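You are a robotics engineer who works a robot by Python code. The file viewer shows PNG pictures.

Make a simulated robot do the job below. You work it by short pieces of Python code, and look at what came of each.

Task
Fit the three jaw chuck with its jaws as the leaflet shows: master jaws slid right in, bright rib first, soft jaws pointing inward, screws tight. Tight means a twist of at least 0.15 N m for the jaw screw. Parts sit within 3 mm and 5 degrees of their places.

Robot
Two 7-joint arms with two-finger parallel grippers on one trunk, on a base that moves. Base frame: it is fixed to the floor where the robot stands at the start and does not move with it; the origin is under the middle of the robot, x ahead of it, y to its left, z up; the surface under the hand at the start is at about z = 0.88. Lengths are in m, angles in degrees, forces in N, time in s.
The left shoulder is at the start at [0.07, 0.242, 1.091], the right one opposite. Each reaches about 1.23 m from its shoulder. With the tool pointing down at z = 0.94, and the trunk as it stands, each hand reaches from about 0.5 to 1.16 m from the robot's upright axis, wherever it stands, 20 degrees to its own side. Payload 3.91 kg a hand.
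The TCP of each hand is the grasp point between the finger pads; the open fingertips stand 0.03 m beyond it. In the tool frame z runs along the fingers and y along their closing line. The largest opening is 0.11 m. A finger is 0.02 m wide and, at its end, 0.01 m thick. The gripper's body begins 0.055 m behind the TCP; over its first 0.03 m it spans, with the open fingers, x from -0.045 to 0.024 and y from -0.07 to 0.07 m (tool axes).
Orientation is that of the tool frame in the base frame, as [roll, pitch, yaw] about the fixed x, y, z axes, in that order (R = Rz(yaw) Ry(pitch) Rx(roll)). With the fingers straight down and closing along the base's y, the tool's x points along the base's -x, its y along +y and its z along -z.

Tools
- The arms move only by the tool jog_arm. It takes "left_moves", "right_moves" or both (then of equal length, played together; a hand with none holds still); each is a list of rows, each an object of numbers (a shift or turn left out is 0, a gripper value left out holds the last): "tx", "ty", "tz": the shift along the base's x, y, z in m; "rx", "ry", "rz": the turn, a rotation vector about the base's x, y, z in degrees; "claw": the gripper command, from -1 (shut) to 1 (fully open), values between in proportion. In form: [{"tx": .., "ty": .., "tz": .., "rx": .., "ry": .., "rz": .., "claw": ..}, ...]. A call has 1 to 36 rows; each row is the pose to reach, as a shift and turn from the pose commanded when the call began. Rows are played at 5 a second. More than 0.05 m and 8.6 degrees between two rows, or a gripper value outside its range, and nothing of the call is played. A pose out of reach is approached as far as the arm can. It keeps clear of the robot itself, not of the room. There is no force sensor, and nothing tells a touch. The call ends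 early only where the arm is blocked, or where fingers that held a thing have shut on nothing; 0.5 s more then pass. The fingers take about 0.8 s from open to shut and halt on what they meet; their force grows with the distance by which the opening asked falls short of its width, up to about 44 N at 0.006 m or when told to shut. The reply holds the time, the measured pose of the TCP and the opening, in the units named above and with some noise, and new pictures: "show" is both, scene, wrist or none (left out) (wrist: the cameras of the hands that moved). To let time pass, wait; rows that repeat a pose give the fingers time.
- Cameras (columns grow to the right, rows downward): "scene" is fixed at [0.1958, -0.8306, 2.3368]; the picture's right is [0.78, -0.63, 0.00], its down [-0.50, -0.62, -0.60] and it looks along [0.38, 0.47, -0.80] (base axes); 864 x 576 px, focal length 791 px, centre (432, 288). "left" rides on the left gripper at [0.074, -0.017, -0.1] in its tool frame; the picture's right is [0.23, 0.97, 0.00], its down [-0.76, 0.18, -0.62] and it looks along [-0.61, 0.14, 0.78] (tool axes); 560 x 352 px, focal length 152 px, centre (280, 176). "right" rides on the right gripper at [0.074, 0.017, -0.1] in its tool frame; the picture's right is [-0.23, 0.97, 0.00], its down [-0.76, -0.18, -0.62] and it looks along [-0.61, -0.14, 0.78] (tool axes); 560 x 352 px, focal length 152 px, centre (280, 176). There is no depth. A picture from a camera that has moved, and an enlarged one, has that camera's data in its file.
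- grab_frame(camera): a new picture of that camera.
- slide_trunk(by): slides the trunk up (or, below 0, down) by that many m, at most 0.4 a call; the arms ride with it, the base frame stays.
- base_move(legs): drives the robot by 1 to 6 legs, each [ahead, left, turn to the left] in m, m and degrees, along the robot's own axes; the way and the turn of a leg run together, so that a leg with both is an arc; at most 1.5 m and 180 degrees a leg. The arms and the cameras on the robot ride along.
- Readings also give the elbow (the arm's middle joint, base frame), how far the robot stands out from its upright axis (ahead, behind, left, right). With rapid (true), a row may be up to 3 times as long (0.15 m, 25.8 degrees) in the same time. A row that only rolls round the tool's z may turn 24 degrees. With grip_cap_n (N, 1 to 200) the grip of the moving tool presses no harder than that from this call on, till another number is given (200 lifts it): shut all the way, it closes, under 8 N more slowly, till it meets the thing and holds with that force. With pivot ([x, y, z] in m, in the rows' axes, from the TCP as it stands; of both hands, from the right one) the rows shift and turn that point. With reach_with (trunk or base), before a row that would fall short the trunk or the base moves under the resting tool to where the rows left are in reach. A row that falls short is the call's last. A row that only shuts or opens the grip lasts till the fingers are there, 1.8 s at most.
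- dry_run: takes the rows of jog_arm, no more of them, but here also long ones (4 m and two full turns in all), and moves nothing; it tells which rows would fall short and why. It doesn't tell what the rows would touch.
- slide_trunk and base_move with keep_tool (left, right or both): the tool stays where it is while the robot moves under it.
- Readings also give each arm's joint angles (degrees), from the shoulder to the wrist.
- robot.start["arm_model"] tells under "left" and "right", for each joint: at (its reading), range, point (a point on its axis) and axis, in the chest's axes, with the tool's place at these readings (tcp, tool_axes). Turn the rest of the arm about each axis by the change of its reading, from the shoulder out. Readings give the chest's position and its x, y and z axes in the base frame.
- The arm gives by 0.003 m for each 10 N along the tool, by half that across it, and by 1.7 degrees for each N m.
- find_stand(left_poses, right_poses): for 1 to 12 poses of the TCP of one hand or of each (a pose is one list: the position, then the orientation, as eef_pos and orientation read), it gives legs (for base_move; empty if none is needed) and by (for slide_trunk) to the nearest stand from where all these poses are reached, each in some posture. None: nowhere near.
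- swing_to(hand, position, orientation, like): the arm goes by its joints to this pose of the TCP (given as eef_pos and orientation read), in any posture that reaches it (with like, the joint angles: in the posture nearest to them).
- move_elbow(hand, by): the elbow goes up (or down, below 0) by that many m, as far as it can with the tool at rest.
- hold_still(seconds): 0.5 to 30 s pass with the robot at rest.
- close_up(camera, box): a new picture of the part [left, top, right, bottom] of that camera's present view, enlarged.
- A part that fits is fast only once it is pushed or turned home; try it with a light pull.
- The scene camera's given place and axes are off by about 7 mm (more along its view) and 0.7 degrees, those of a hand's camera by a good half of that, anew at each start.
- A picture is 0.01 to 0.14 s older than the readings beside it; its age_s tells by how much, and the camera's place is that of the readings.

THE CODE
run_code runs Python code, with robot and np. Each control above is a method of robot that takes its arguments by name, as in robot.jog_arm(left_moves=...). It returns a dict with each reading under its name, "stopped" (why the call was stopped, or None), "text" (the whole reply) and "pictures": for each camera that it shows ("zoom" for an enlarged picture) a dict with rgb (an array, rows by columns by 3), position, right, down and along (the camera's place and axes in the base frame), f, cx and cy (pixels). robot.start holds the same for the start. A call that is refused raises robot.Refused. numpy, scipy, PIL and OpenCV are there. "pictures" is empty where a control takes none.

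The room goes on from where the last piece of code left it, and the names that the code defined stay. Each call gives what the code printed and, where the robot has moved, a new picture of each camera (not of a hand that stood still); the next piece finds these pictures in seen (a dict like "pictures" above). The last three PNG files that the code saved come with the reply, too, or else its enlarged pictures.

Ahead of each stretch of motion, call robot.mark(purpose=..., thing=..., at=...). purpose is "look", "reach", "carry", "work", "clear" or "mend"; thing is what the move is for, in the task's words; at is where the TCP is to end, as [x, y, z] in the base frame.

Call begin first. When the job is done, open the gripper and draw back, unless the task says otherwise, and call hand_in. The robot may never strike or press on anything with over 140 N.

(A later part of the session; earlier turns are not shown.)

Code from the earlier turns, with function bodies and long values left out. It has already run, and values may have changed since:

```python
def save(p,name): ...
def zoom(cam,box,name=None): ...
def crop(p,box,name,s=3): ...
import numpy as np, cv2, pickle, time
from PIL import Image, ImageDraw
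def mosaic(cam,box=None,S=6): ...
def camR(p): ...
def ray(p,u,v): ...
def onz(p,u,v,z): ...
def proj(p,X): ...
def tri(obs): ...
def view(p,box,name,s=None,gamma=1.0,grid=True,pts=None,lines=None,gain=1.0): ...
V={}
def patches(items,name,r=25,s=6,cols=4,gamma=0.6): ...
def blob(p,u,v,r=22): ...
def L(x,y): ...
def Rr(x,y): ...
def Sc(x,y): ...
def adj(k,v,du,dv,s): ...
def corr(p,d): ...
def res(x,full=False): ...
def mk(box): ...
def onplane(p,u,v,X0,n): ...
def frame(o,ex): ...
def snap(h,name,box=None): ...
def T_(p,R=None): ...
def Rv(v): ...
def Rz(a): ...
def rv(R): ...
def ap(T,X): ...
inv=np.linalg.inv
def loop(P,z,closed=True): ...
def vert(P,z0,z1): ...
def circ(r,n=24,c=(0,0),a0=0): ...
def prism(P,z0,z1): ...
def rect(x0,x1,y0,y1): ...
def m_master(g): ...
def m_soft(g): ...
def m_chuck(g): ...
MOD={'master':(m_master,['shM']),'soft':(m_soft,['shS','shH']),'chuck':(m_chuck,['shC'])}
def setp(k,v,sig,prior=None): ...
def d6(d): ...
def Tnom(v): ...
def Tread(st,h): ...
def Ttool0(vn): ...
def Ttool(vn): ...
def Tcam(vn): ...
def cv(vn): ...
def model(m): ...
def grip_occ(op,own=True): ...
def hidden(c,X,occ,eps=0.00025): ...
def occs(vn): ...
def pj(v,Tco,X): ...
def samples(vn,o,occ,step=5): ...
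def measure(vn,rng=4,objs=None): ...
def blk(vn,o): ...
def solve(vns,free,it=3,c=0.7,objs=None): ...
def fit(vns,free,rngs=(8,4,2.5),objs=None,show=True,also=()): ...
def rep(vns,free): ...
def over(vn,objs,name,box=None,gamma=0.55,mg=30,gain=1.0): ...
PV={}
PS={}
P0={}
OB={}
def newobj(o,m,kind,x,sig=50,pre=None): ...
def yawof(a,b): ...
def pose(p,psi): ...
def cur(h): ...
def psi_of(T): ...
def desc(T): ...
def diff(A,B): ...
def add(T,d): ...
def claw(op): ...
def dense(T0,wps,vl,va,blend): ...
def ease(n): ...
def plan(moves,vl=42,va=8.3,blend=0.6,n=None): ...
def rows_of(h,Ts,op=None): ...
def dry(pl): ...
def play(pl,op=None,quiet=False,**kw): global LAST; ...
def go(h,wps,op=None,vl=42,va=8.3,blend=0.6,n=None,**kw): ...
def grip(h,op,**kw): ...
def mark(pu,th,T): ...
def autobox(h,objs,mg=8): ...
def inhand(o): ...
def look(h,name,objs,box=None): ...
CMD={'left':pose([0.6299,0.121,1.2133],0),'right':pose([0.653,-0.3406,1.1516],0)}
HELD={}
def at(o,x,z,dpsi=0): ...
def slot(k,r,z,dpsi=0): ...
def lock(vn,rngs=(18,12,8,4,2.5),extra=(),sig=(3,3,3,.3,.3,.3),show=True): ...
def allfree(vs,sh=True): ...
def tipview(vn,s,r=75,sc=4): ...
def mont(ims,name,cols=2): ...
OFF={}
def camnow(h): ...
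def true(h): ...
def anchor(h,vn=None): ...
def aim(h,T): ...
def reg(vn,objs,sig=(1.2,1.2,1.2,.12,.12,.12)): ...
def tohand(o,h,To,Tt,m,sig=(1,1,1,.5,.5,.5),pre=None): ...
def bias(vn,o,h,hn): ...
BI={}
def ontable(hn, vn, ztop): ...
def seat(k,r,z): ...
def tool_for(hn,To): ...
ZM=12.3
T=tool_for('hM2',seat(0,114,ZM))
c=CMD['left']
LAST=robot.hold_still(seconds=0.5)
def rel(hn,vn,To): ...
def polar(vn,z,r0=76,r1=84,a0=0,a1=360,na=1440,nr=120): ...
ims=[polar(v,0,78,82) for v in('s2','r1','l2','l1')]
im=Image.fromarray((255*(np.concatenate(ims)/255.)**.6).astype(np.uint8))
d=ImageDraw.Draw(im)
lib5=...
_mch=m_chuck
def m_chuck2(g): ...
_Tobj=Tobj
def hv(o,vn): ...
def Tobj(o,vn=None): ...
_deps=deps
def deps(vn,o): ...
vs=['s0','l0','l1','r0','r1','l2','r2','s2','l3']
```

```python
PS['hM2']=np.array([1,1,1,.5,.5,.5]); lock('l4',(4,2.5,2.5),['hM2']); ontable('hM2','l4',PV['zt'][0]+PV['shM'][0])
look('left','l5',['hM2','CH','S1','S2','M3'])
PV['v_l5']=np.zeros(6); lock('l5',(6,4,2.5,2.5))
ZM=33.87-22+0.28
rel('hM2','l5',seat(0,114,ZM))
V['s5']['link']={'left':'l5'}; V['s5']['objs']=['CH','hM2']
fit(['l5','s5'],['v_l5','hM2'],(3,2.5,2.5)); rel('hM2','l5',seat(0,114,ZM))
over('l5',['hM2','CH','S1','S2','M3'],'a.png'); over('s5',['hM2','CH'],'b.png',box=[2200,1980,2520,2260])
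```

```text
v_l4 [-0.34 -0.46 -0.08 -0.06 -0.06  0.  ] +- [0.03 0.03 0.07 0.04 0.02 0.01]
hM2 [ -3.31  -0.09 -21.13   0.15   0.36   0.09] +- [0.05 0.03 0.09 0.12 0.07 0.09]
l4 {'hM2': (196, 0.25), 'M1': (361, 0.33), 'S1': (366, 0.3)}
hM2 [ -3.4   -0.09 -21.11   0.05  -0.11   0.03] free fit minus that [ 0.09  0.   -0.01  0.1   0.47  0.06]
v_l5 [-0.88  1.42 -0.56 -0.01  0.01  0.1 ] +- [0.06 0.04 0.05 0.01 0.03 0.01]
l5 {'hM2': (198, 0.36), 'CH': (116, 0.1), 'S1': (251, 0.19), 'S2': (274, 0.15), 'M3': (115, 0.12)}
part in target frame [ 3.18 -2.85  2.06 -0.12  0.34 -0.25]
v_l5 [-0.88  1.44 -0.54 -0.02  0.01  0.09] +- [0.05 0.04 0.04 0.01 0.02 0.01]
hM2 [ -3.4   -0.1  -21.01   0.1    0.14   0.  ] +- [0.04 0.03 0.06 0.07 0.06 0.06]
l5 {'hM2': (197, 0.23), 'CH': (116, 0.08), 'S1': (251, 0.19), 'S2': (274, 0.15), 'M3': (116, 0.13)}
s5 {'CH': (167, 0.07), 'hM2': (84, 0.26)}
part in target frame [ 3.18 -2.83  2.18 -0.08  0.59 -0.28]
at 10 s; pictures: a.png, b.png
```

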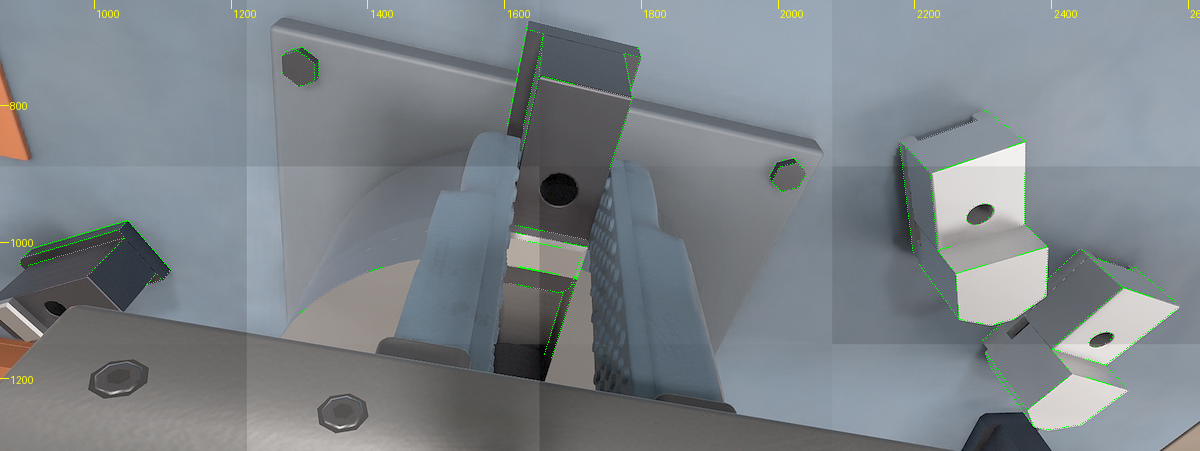

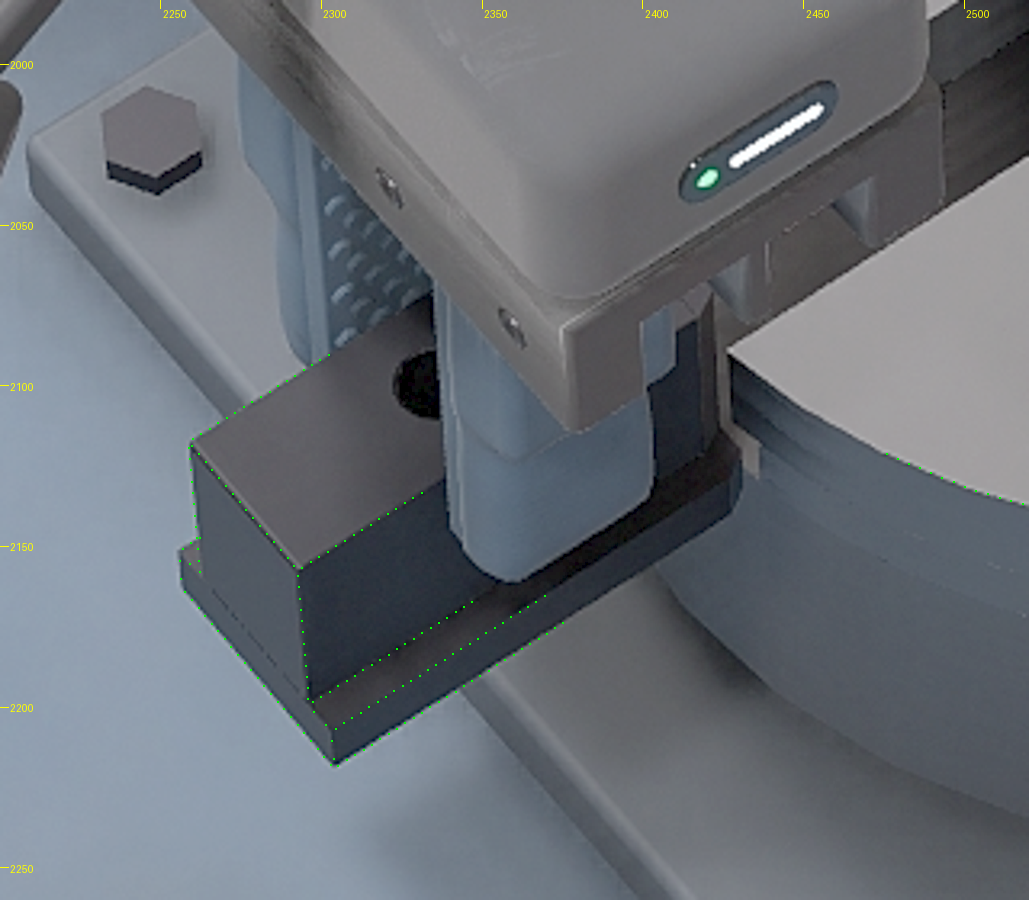

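```python
def grip_occ(op,own=True):
    h=op*500; o=[prism(rect(-26,26,-70,70),-85,-54),prism(rect(-47,-20,-40,40),-125,-60)]
    for s in(1,-1):
        o+=[prism(rect(-10.6,10.6,s*(h-.2),s*(h+11.3)),-60,30.7),prism(rect(-11.5,11.5,s*(h-.2),s*(h+17.5)),-60,8)]
    if not own: o+=[prism(rect(-30,30,-68,68),-115,-70),prism(circ(50,12),-242,-110),prism(rect(55,102,-40,40),-135,-88)]
    return [a/1000 for a in o]
def settle():
    global LAST
    LAST=robot.hold_still(seconds=0.5)
NV=[5]
def check(h,hn,refs,To,sbox=[340,270,510,410],srefs=('CH',),rngs=(6,4,2.5),pics=True,sview=True):
    NV[0]+=1; a=h[0]+str(NV[0]); s='s'+str(NV[0])
    look(h,a,[hn]+refs); PS['v_'+a]=np.array([3,3,3,.3,.3,.3]); fit([a],['v_'+a],rngs,objs=refs,show=False)
    vv=[a]
    if sview:
        look('scene',s,list(srefs)+[hn],sbox); V[s]['link']={h:a}; vv.append(s)
    fit(vv,['v_'+a,hn],(4,2.5,2.5)); anchor(h,a); d=rel(hn,a,To)
    if pics:
        ims=[over(a,[hn]+refs,None)]
        over(a,[hn]+refs,'a.png')
        if sview:
            u=proj(cv(s),Tobj(hn,a)[:3,3]); over(s,V[s]['objs'],'b.png',box=np.r_[u-[160,110],u+[160,130]])
    return d
anchor('left','l5')
To=seat(0,111.8,ZM); T=tool_for('hM2',To); T=add(T,[0,0,0,0,.1,0])
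go('left',aim('left',T),n=2); settle()
d=check('left','hM2',['CH','S1','S2','M3'],To)
```

```text
anchor left [671.89 -96.17 998.79] psi -1.31 tilt [-0.17  0.46] off [ 0.49 -0.76  2.48 -0.06  0.21 -0.41]
t=11.1 left n=2 [669.98 -90.97 995.97] psi -0.77 tilt [ 0.04 -0.14] err [-0.28  1.6   1.8   0.08  0.1  -0.15] open 19.8 q [98.9, 21.5, -88.7, 106.7, -81.6, 91.7, -95.2]
v_l6 [ 0.03  0.86 -0.69 -0.11 -0.04  0.02] +- [0.04 0.03 0.04 0.01 0.02 0.01]
hM2 [ -3.4   -0.06 -21.01   0.1    0.12   0.05] +- [0.04 0.03 0.06 0.07 0.06 0.06]
l6 {'hM2': (216, 0.26), 'CH': (122, 0.09), 'S1': (243, 0.18), 'S2': (276, 0.18), 'M3': (117, 0.13)}
s6 {'CH': (250, 0.08), 'hM2': (110, 0.26)}
anchor left [670.2  -92.1  995.46] psi -0.80 tilt [-0.05 -0.18] off [-0.06  0.47  1.28 -0.01  0.07 -0.18]
part in target frame [-0.56  1.26 -1.2   0.06 -0.06  0.28]
at 12 s; pictures: scene, left, a.png, b.png
```

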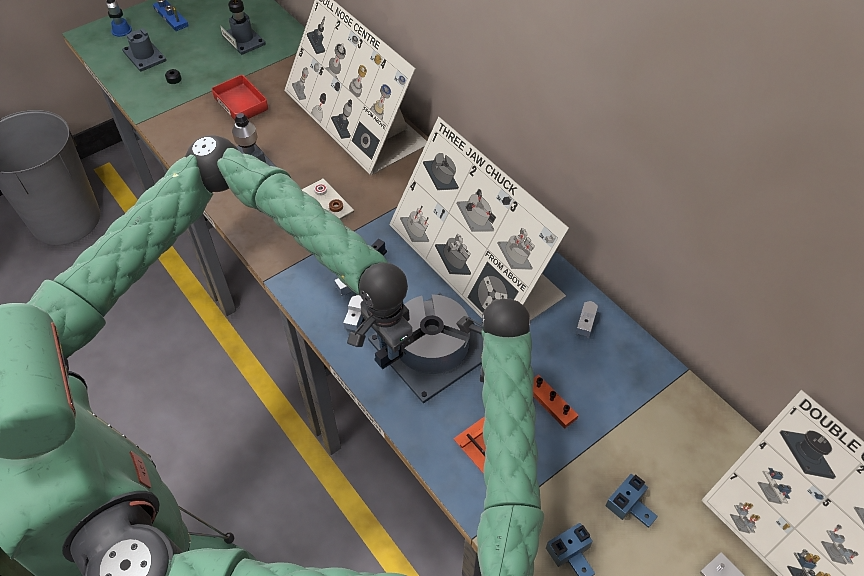

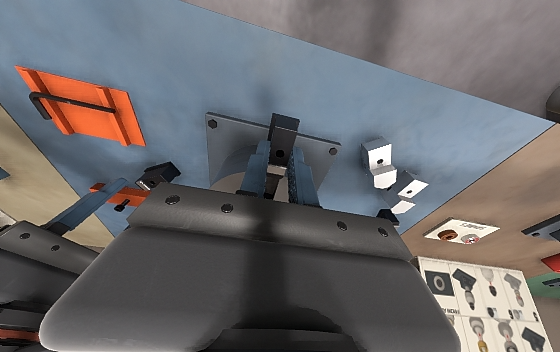

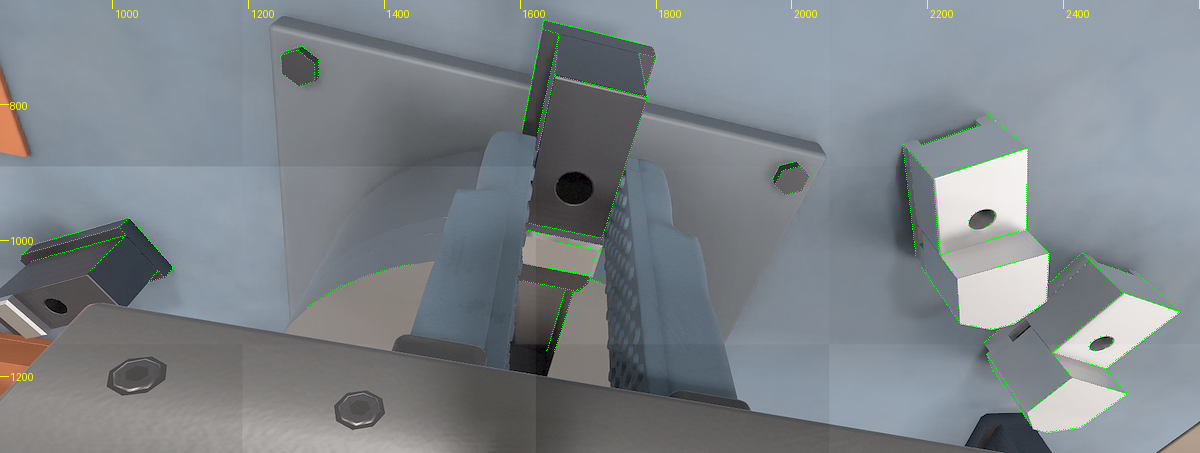

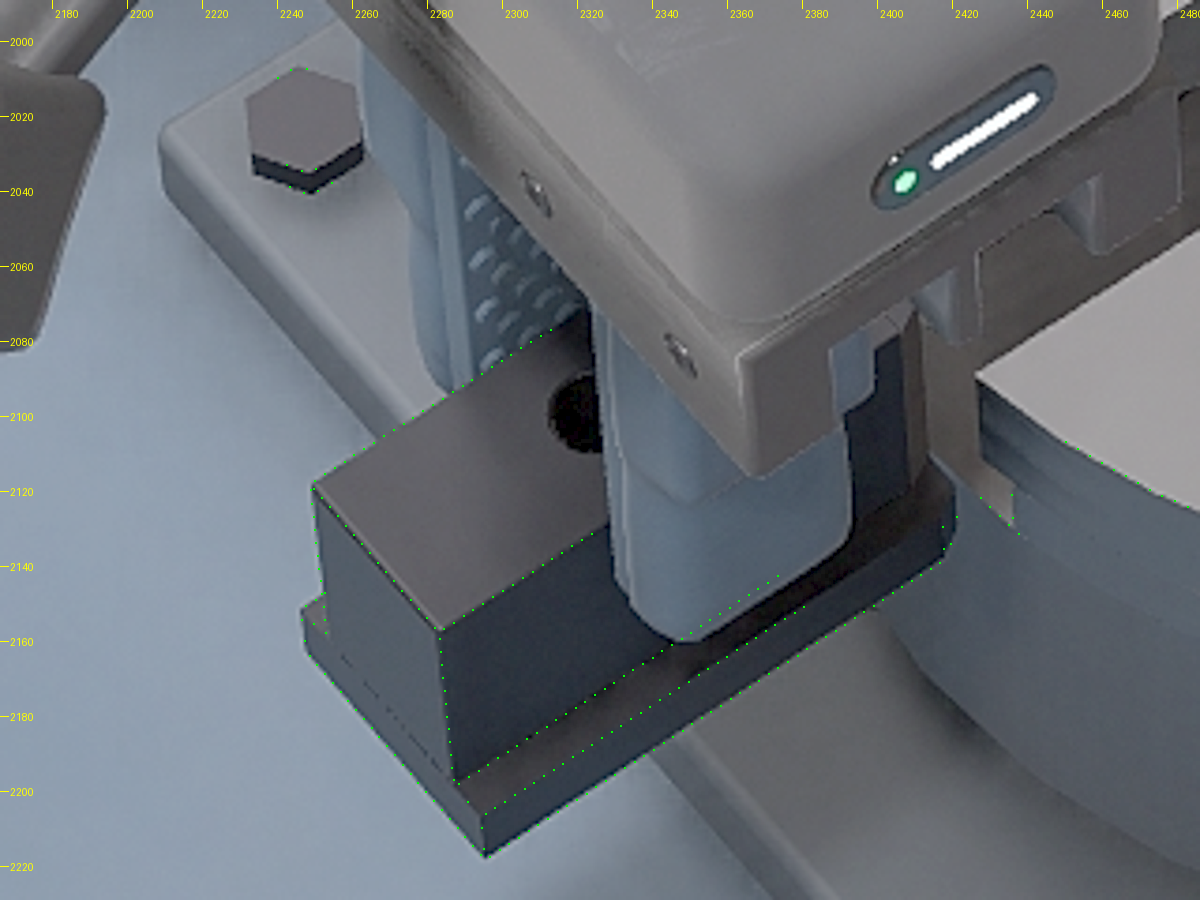

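```python
def nudge(h,d,F=None,n=1,**kw):
    d=np.r_[d,np.zeros(6-len(d))].astype(float)
    if F is not None: d=np.r_[F[:3,:3]@d[:3],F[:3,:3]@d[3:]]
    return go(h,add(CMD[h],d),n=n,**kw)
def est(h,hn,To,pr=True):
    T=inv(To)@true(h)@inhand(hn); d=np.r_[T[:3,3]*1000,rv(T[:3,:3])]
    if pr: print('  est',np.round(d,2))
    return d
To=seat(0,110,ZM)
nudge('left',[1.2,-1.0,1.0,0,0,-.2],To); est('left','hM2',To); settle(); est('left','hM2',To)
d=check('left','hM2',['CH','S1','S2','M3'],To,pics=False)
```

```text
t=12.1 left n=1 [672.31 -93.75 997.22] psi -0.89 tilt [-0.07 -0.16] err [ 0.87 -0.16  2.05 -0.03  0.08 -0.06] open 19.8 q [98.9, 21.3, -88.6, 106.4, -81.5, 91.8, -95.3]
  est [ 0.52  0.34 -0.3  -0.08 -0.08  0.21]
  est [ 0.54  0.43 -0.39 -0.09 -0.09  0.22]
v_l7 [-1.67  0.84  0.07  0.02 -0.02  0.07] +- [0.04 0.04 0.04 0.01 0.02 0.01]
hM2 [ -3.4   -0.07 -21.04   0.1    0.1    0.04] +- [0.04 0.03 0.06 0.07 0.06 0.06]
l7 {'hM2': (212, 0.25), 'CH': (120, 0.12), 'S1': (246, 0.19), 'S2': (275, 0.18), 'M3': (124, 0.14)}
s7 {'CH': (238, 0.07), 'hM2': (104, 0.21)}
anchor left [671.37 -92.95 997.02] psi -0.81 tilt [-0.06 -0.19] off [-0.07  0.64  1.85 -0.02  0.06  0.02]
part in target frame [-1.17  0.42  0.35  0.04 -0.09  0.27]
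at 13 s; pictures: scene, 316_zoom.png, 317_zoom.png, 318_zoom.png
```

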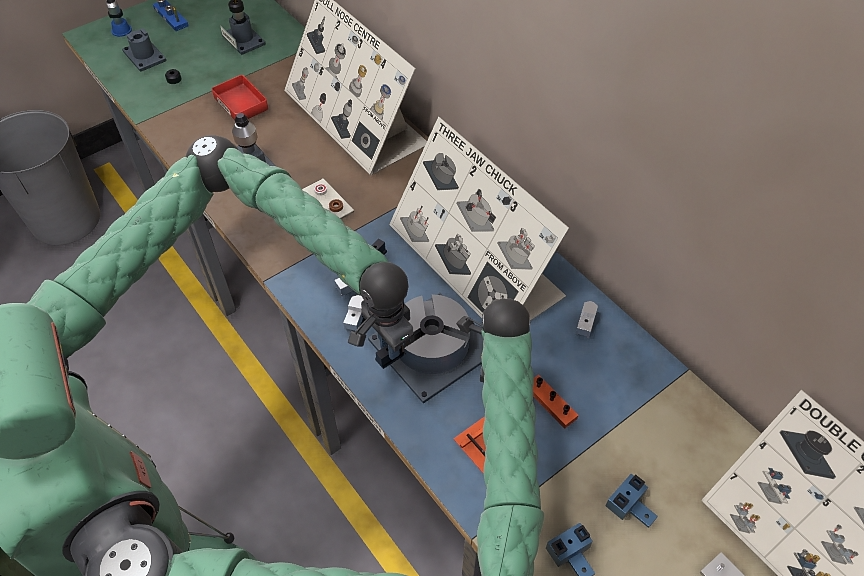

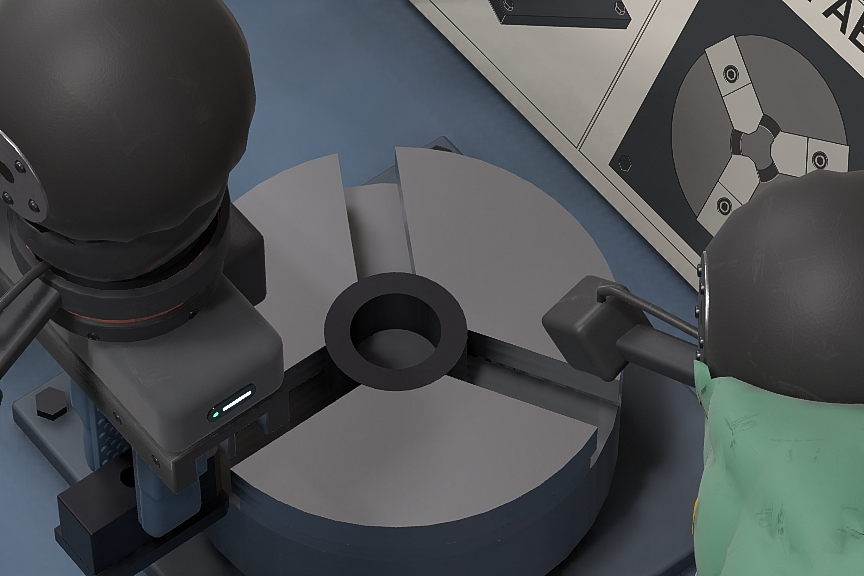

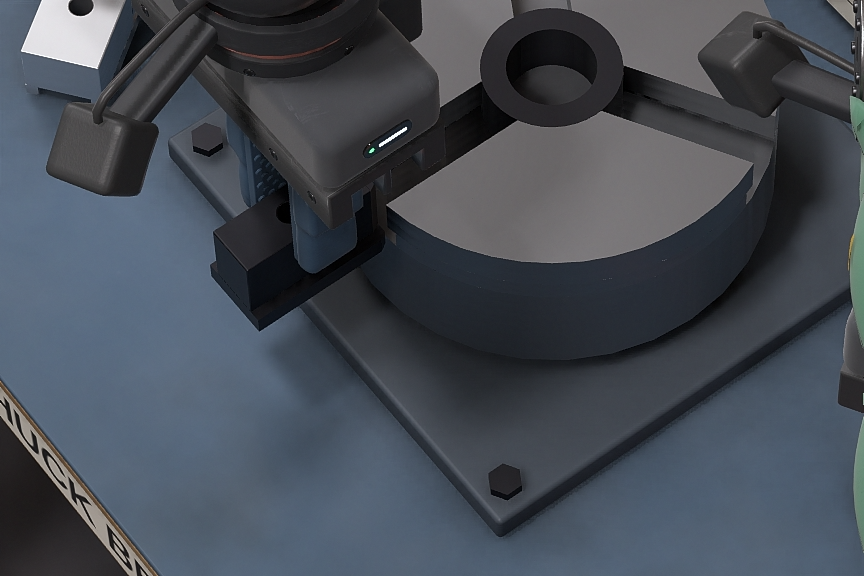

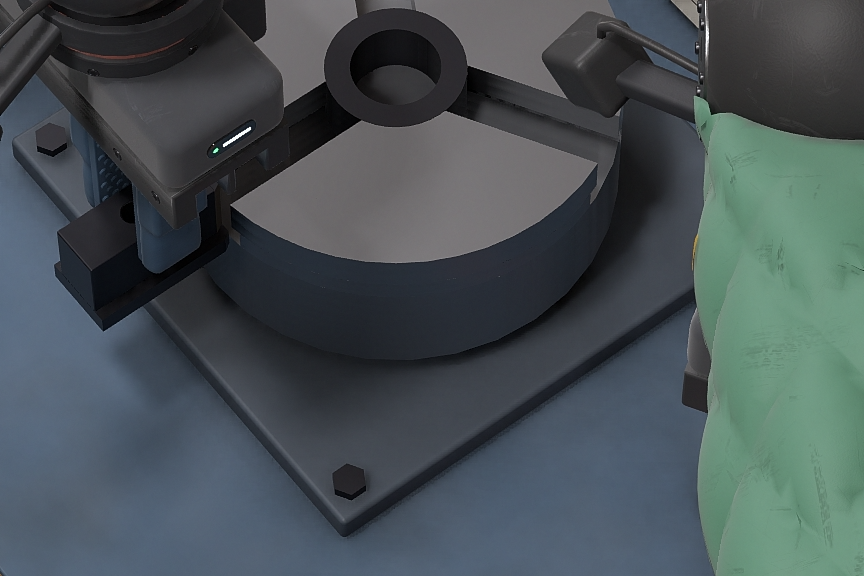

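```python
nudge('left',[3.0,-.4,-.25,0,0,-.15],To,n=2)
d=check('left','hM2',['CH','S1','S2','M3'],To,sbox=[350,300,494,396])
```

```text
t=13.4 left n=2 [673.27 -93.38 995.49] psi -0.88 tilt [-0.   -0.17] err [-1.16  0.66  0.56  0.04  0.07  0.1 ] open 19.8 q [98.8, 21.2, -88.7, 106.1, -81.6, 91.8, -95.6]
v_l8 [ 0.43  0.31  0.24 -0.03  0.    0.05] +- [0.04 0.04 0.04 0.01 0.02 0.01]
hM2 [ -3.38  -0.07 -21.05   0.08   0.12   0.05] +- [0.04 0.03 0.06 0.07 0.06 0.06]
l8 {'hM2': (213, 0.23), 'CH': (121, 0.1), 'S1': (252, 0.23), 'S2': (275, 0.18), 'M3': (125, 0.15)}
s8 {'CH': (195, 0.07), 'hM2': (104, 0.17)}
anchor left [673.87 -93.74 995.92] psi -0.82 tilt [-0.04 -0.17] off [-0.56  0.3   0.99  0.    0.08  0.15]
part in target frame [ 1.36 -0.32 -0.78  0.04 -0.05  0.26]
at 13 s; pictures: scene, a.png, b.png
```

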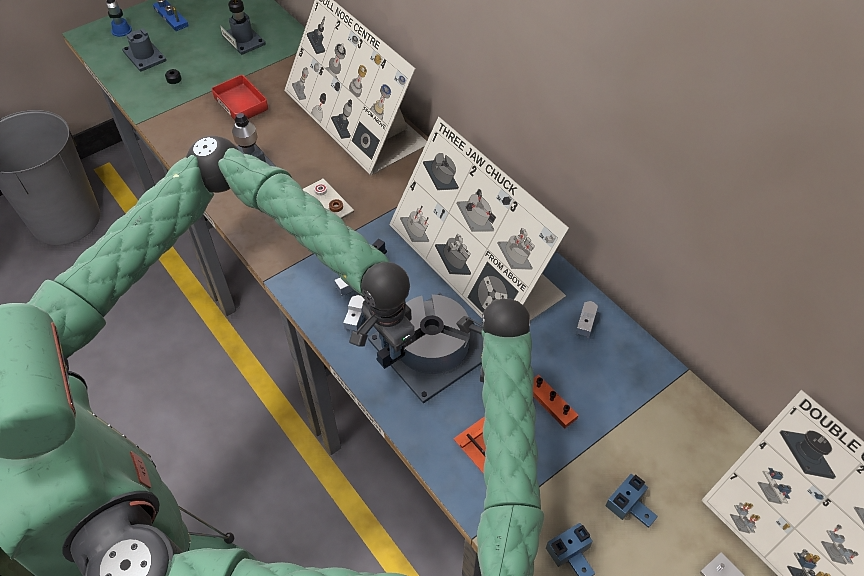

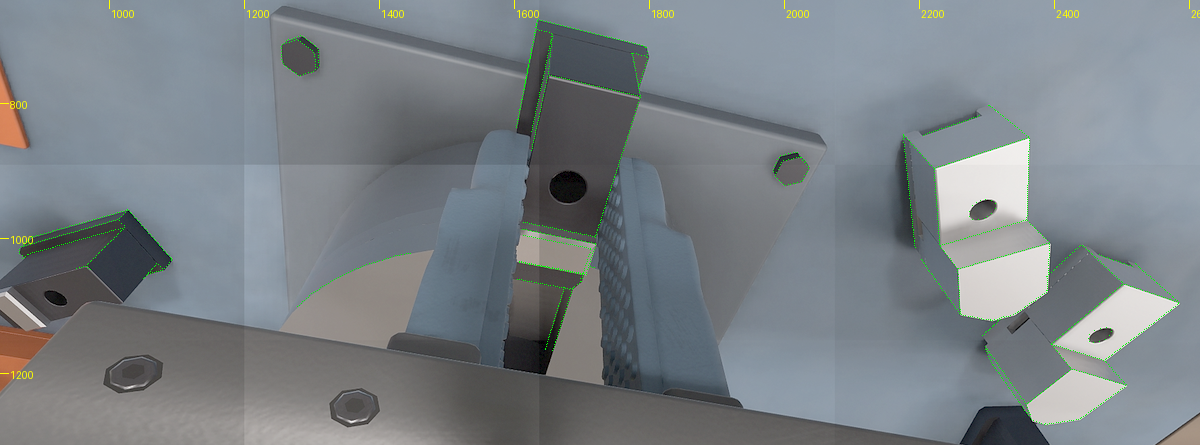

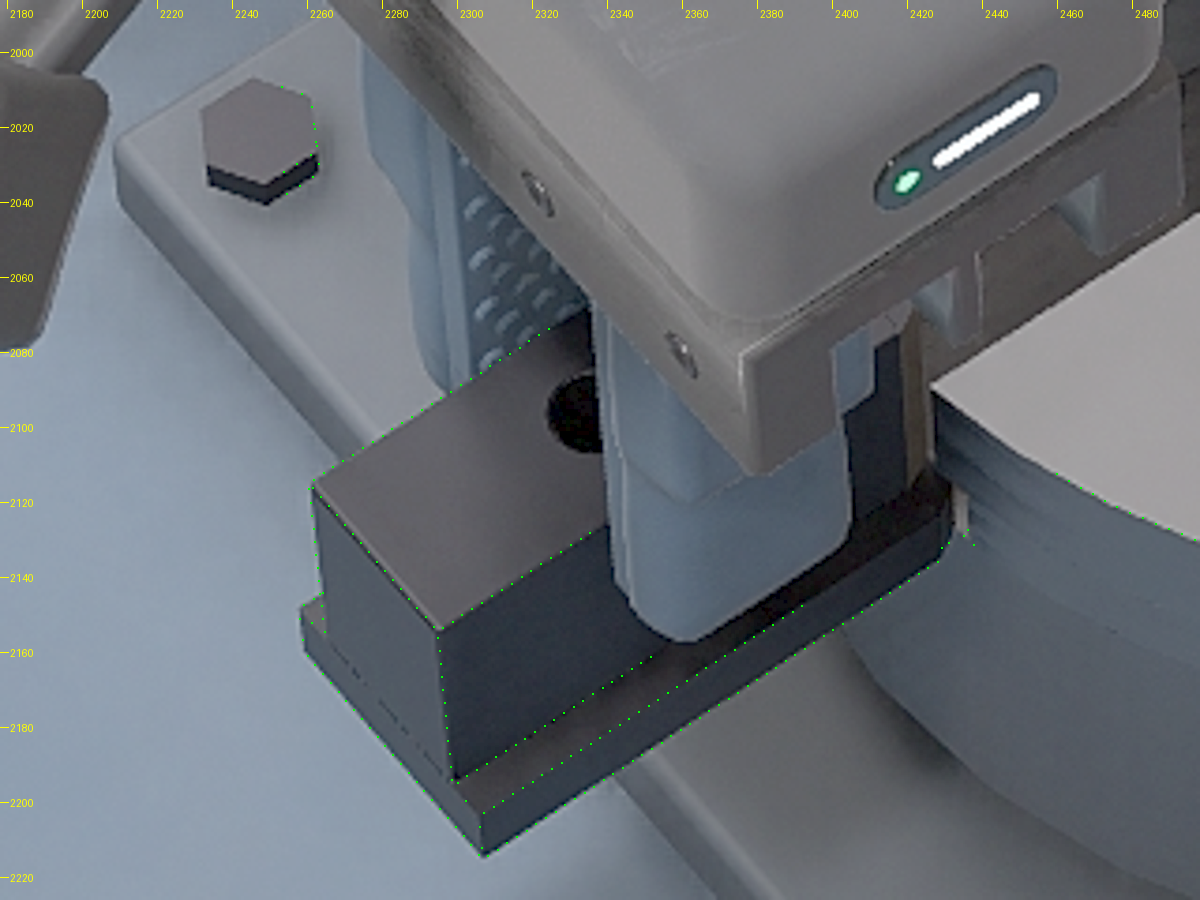

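```python
mark('work','master jaw',tool_for('hM2',seat(0,55,ZM)))
c=CMD['left']; F=To[:3,:3]
play({'left':[add(c,F@[.3,.1,.5]),add(c,F@[2,.1,.55]),add(c,F@[4,.1,.55])]})
d=check('left','hM2',['CH','S1','S2','M3'],To,sbox=[350,300,494,396])
```

```text
t=14.5 left n=3 [677.46 -93.41 996.08] psi -0.89 tilt [ 0.03 -0.16] err [-0.98  0.6   0.61  0.07  0.09  0.08] open 19.8 q [98.8, 21.2, -88.7, 105.7, -81.7, 91.9, -95.9]
v_l9 [-1.13  0.87  0.68 -0.08 -0.03  0.08] +- [0.04 0.04 0.04 0.01 0.02 0.01]
hM2 [ -3.39  -0.08 -21.02   0.1    0.13   0.05] +- [0.04 0.03 0.06 0.07 0.06 0.06]
l9 {'hM2': (213, 0.25), 'CH': (117, 0.1), 'S1': (252, 0.17), 'S2': (278, 0.18), 'M3': (136, 0.15)}
s9 {'CH': (188, 0.07), 'hM2': (107, 0.19)}
anchor left [677.08 -93.45 996.44] psi -0.81 tilt [-0.05 -0.19] off [-1.35  0.56  0.97 -0.01  0.05  0.16]
part in target frame [ 4.56  0.01 -0.22  0.05 -0.06  0.28]
at 14 s; pictures: scene, left, a.png, b.png
```

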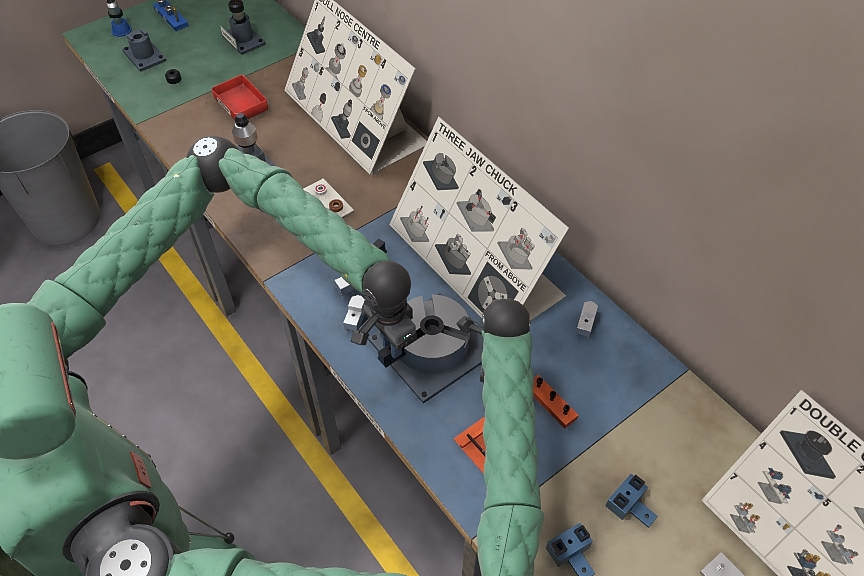

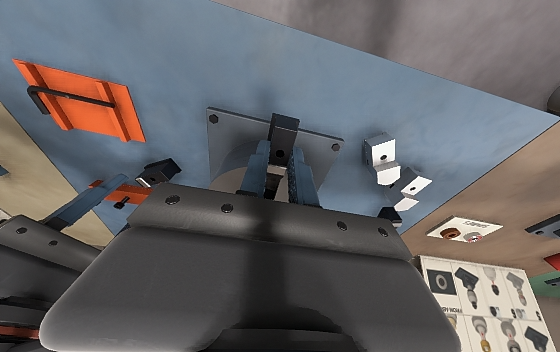

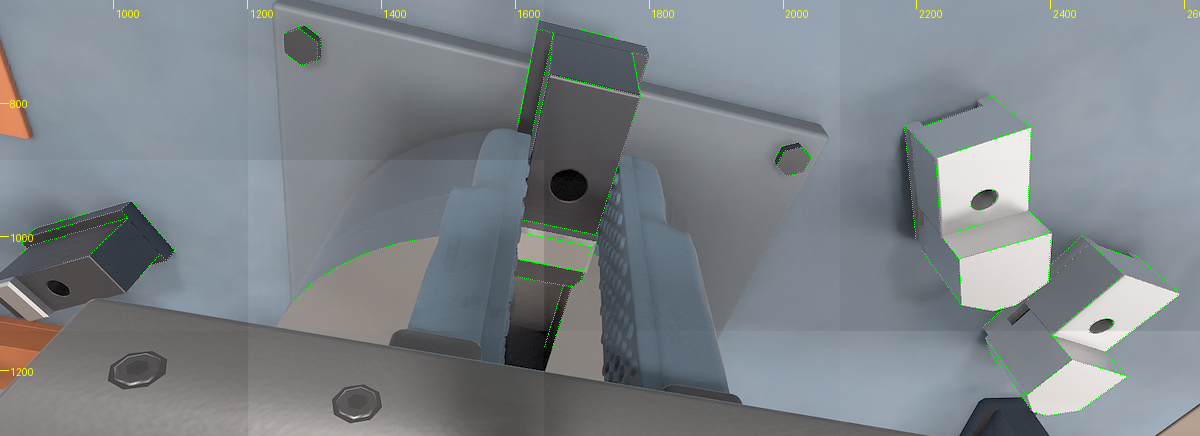

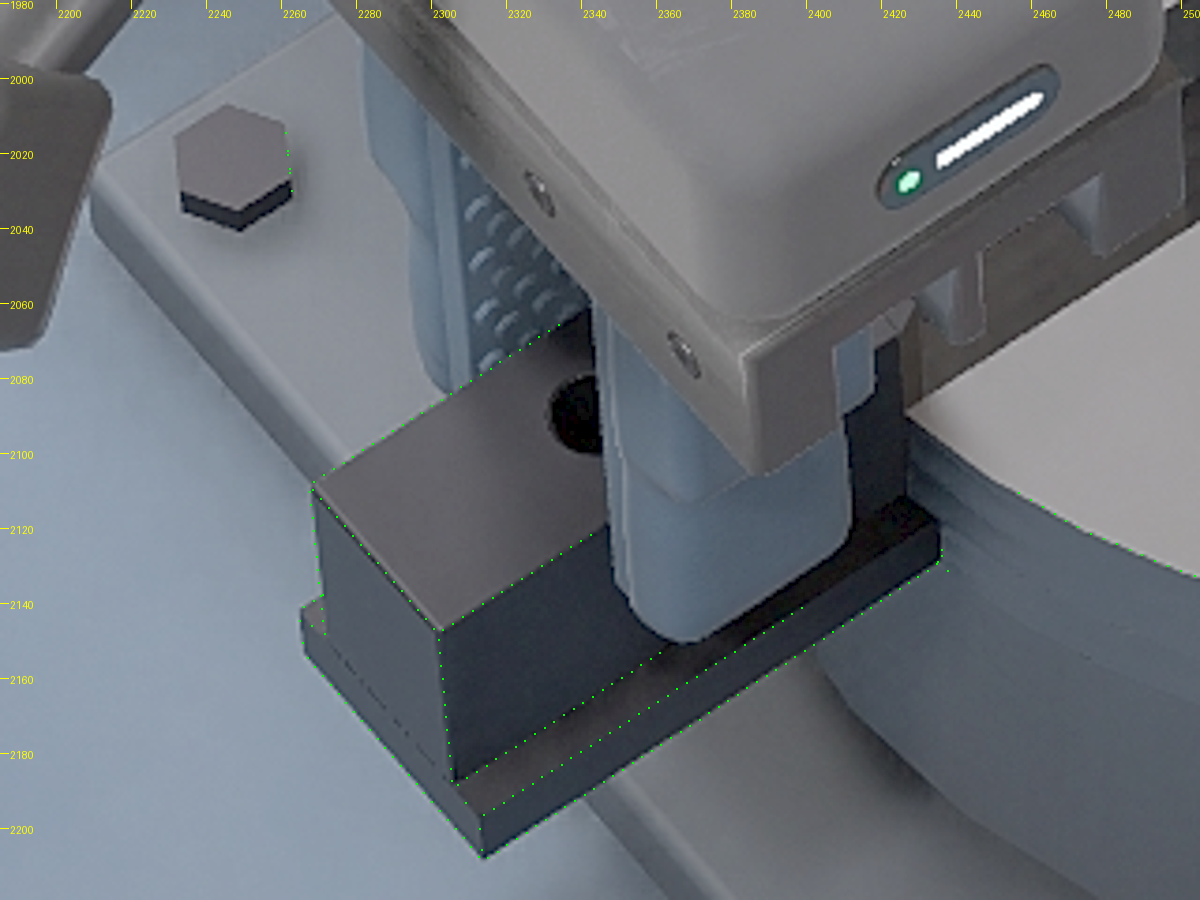

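```python
nudge('left',[52,0,.2,0,0,-.15],To,n=7)
d=check('left','hM2',['CH','S1','S2','M1'],seat(0,55,ZM),sbox=[360,290,504,386])
```

```text
t=16.1 left n=7 [728.28 -94.36 996.46] psi -1.20 tilt [-0.19  0.15] err [-2.15  0.6   0.78 -0.15  0.39 -0.08] open 19.8 q [98.1, 20.1, -88.6, 99.0, -82.3, 92.4, -101.9]
v_l10 [-1.94  0.22  0.43 -0.08 -0.04  0.02] +- [0.02 0.02 0.04 0.01 0.01 0.01]
hM2 [ -3.35  -0.07 -21.09  -0.03   0.19   0.08] +- [0.04 0.03 0.06 0.09 0.07 0.06]
l10 {'hM2': (217, 0.34), 'CH': (355, 0.1), 'S1': (281, 0.14), 'S2': (311, 0.23), 'M1': (192, 0.22)}
s10 {'CH': (114, 0.08), 'hM2': (56, 0.22)}
anchor left [727.81 -93.9  996.65] psi -1.18 tilt [-0.27  0.11] off [-2.61  1.05  0.98 -0.23  0.35 -0.06]
part in target frame [ 0.23  0.43 -0.06 -0.3   0.29 -0.07]
at 16 s; pictures: scene, left, a.png, b.png
```

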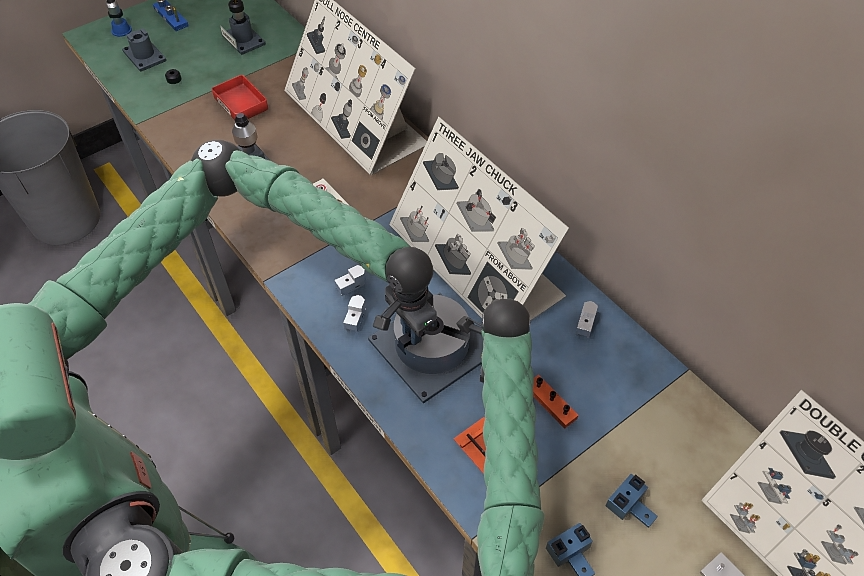

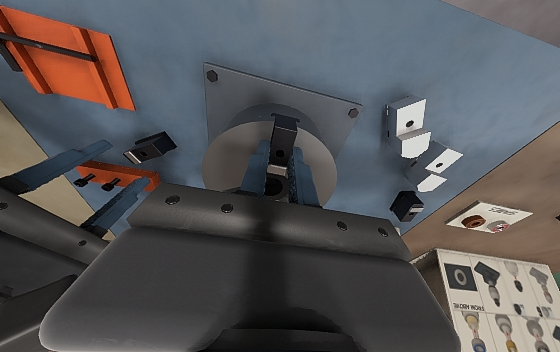

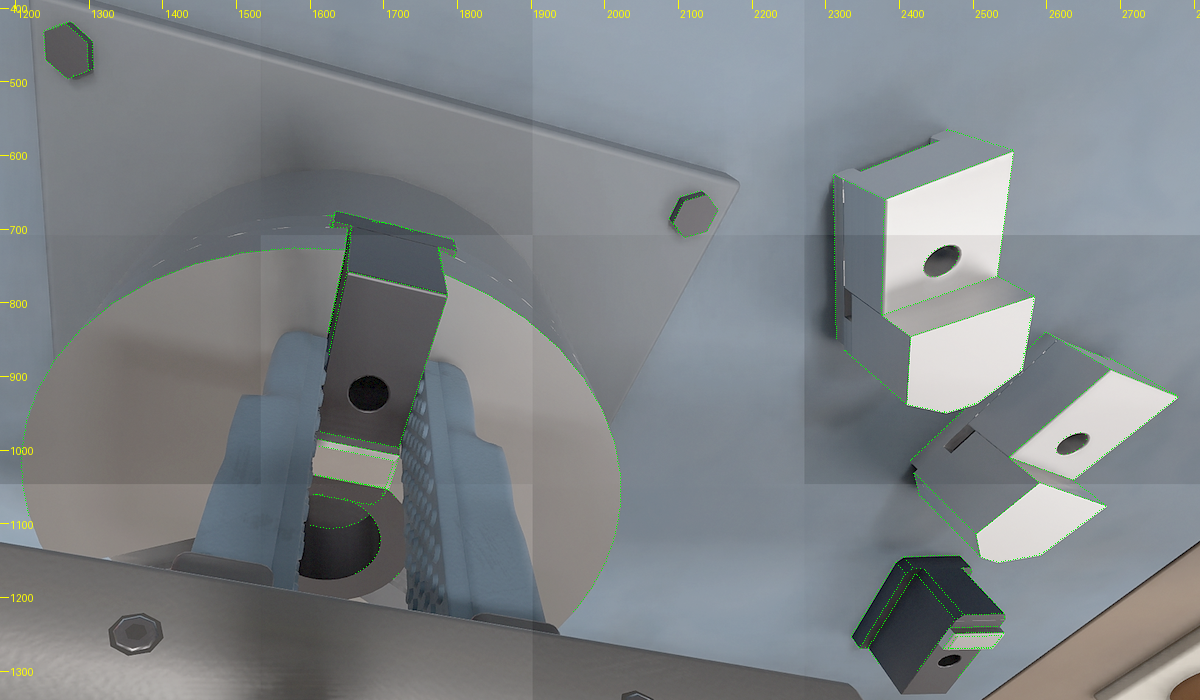

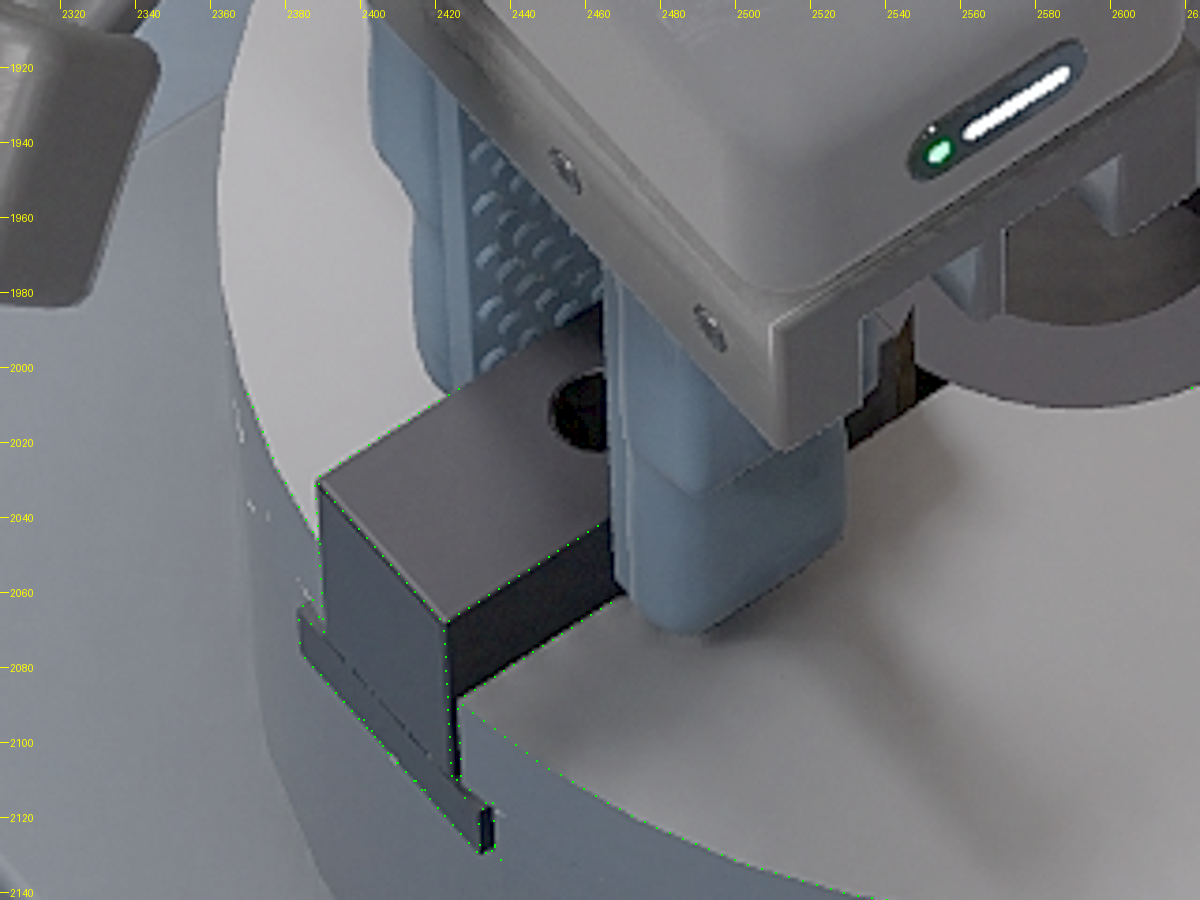

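```python
c=CMD['left'].copy(); F=To[:3,:3]
play({'left':[add(c,F@[1.5,-.2,0]),add(c,F@[1.5,-.2,0]),add(c,F@[-1,-.2,0]),add(c,F@[-3.5,-.2,0])]})
d=check('left','hM2',['CH','S1','S2','M1'],seat(0,55,ZM),sbox=[360,290,504,386],sview=False)
```

```text
t=17.1 left n=4 [728.19 -94.4  996.42] psi -1.18 tilt [-0.09  0.07] err [ 1.27  0.68  0.75 -0.05  0.31 -0.06] open 19.8 q [98.1, 20.1, -88.6, 99.0, -82.4, 92.5, -101.8]
v_l11 [-1.96  0.26  0.5  -0.08 -0.07  0.03] +- [0.02 0.02 0.04 0.01 0.01 0.01]
hM2 [ -3.39  -0.09 -21.07  -0.02   0.15   0.07] +- [0.04 0.03 0.07 0.09 0.07 0.06]
l11 {'hM2': (215, 0.33), 'CH': (357, 0.11), 'S1': (284, 0.19), 'S2': (310, 0.27), 'M1': (186, 0.22)}
anchor left [727.73 -93.94 996.64] psi -1.15 tilt [-0.18 -0.  ] off [ 0.81  1.14  0.97 -0.13  0.24 -0.03]
part in target frame [ 0.14  0.4  -0.06 -0.19  0.15 -0.05]
at 17 s; pictures: scene, a.png
```

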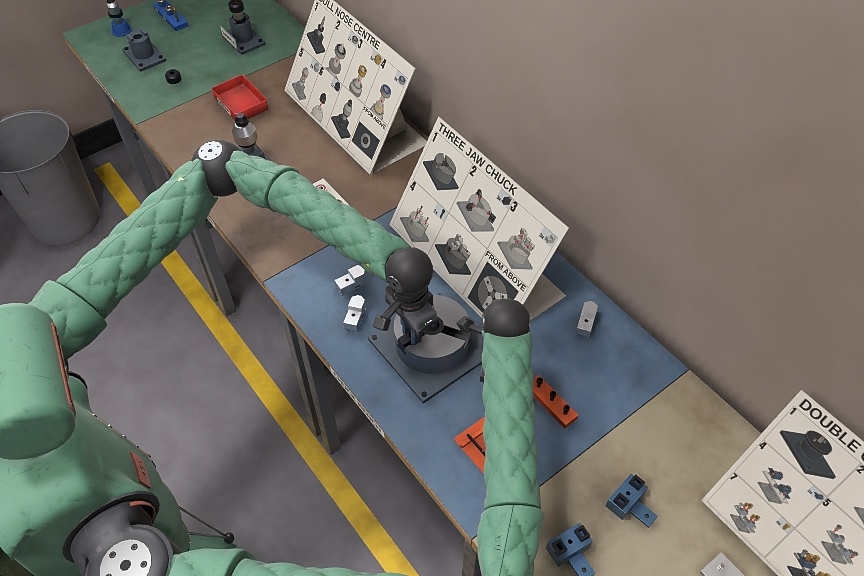

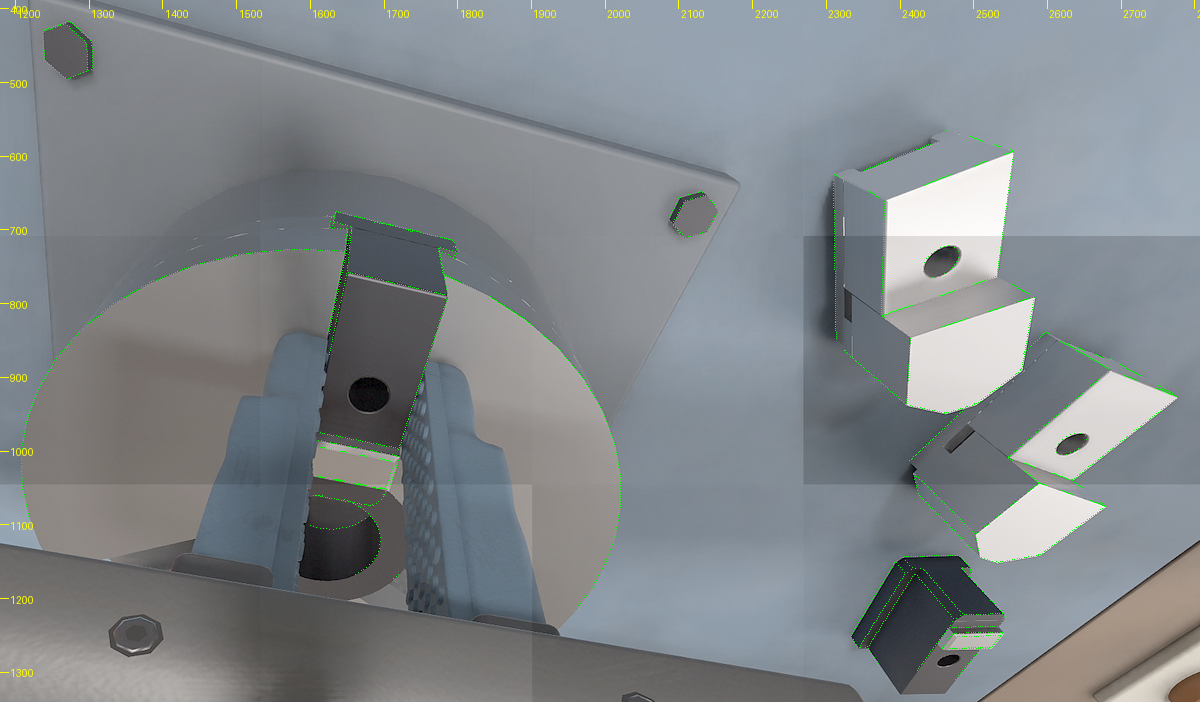

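```python
c=add(CMD['left'],F@[1.6,0,0]); mark('clear','master jaw',add(c,[0,0,40]))
play({'left':[c]},quiet=True); grip('left',.045,quiet=True)
OFF['left']=np.array([-2.6,1.8,.6,0,-.1,-.2])
T=at('M1',2.5,21,180); mark('reach','master jaw',T)
go('left',[add(c,[0,0,40]),aim('left',add(T,[-10,-20,70])),aim('left',add(T,[0,0,28])),aim('left',T)])
def fixed(o,m,T,sig=(.5,.5,.3,.3,.3,.5)):
    y=np.degrees(np.arctan2(T[1,0],T[0,0])); newobj(o,m,'free',np.r_[T[:3,3]*1000,rv(Rz(-y)@T[:3,:3])[:2],y],sig)
fixed('MA','master',seat(0,55,ZM-.25))
def peek(h,refs,rngs=(10,6,4,2.5),extra=()):
    NV[0]+=1; a=h[0]+str(NV[0]); look(h,a,refs); PV['v_'+a]*=0.3; lock(a,rngs,extra); anchor(h,a); return a
def speek(objs,free,box=[350,280,494,400],rngs=(4,2.5,2.5)):
    NV[0]+=1; s='s'+str(NV[0]); look('scene',s,objs,box)
    if free: fit([s],free,rngs)
    return s
a=peek('left',['M1','S1']); print(diff(true('left'),T)); over(a,['M1','S1'],'a.png')
s=speek(['CH','MA'],['MA']); rel('MA',s,seat(0,55,ZM)); over(s,['CH','MA'],'b.png')
```

```text
t=21.2 left n=12 [835.09 187.88 934.94] psi 15.43 tilt [-0.08  0.19] err [-0.56  3.52  1.32 -0.08  0.09 -0.17] open 44.9 q [94.5, 41.2, -91.8, 95.3, -86.8, 90.5, -110.3]
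v_l12 [-2.4   0.29  0.2   0.24 -0.1   0.09] +- [0.02 0.04 0.05 0.07 0.05 0.02]
l12 {'M1': (289, 0.22), 'S1': (105, 0.14)}
anchor left [834.17 187.35 935.08] psi 15.52 tilt [0.16 0.08] off [-1.47  2.99  1.45  0.16 -0.02 -0.08]
[1.1282 1.1908 0.8538 0.1574 0.0839 0.1222]
MA [724.22 -94.06 975.43  -0.21   0.16  -0.95] +- [0.12 0.16 0.28 0.25 0.19 0.19]
s13 {'CH': (317, 0.08), 'MA': (111, 0.24)}
part in target frame [ 0.03  0.37 -0.2  -0.21  0.16  0.08]
at 21 s; pictures: scene, left, a.png, b.png
```

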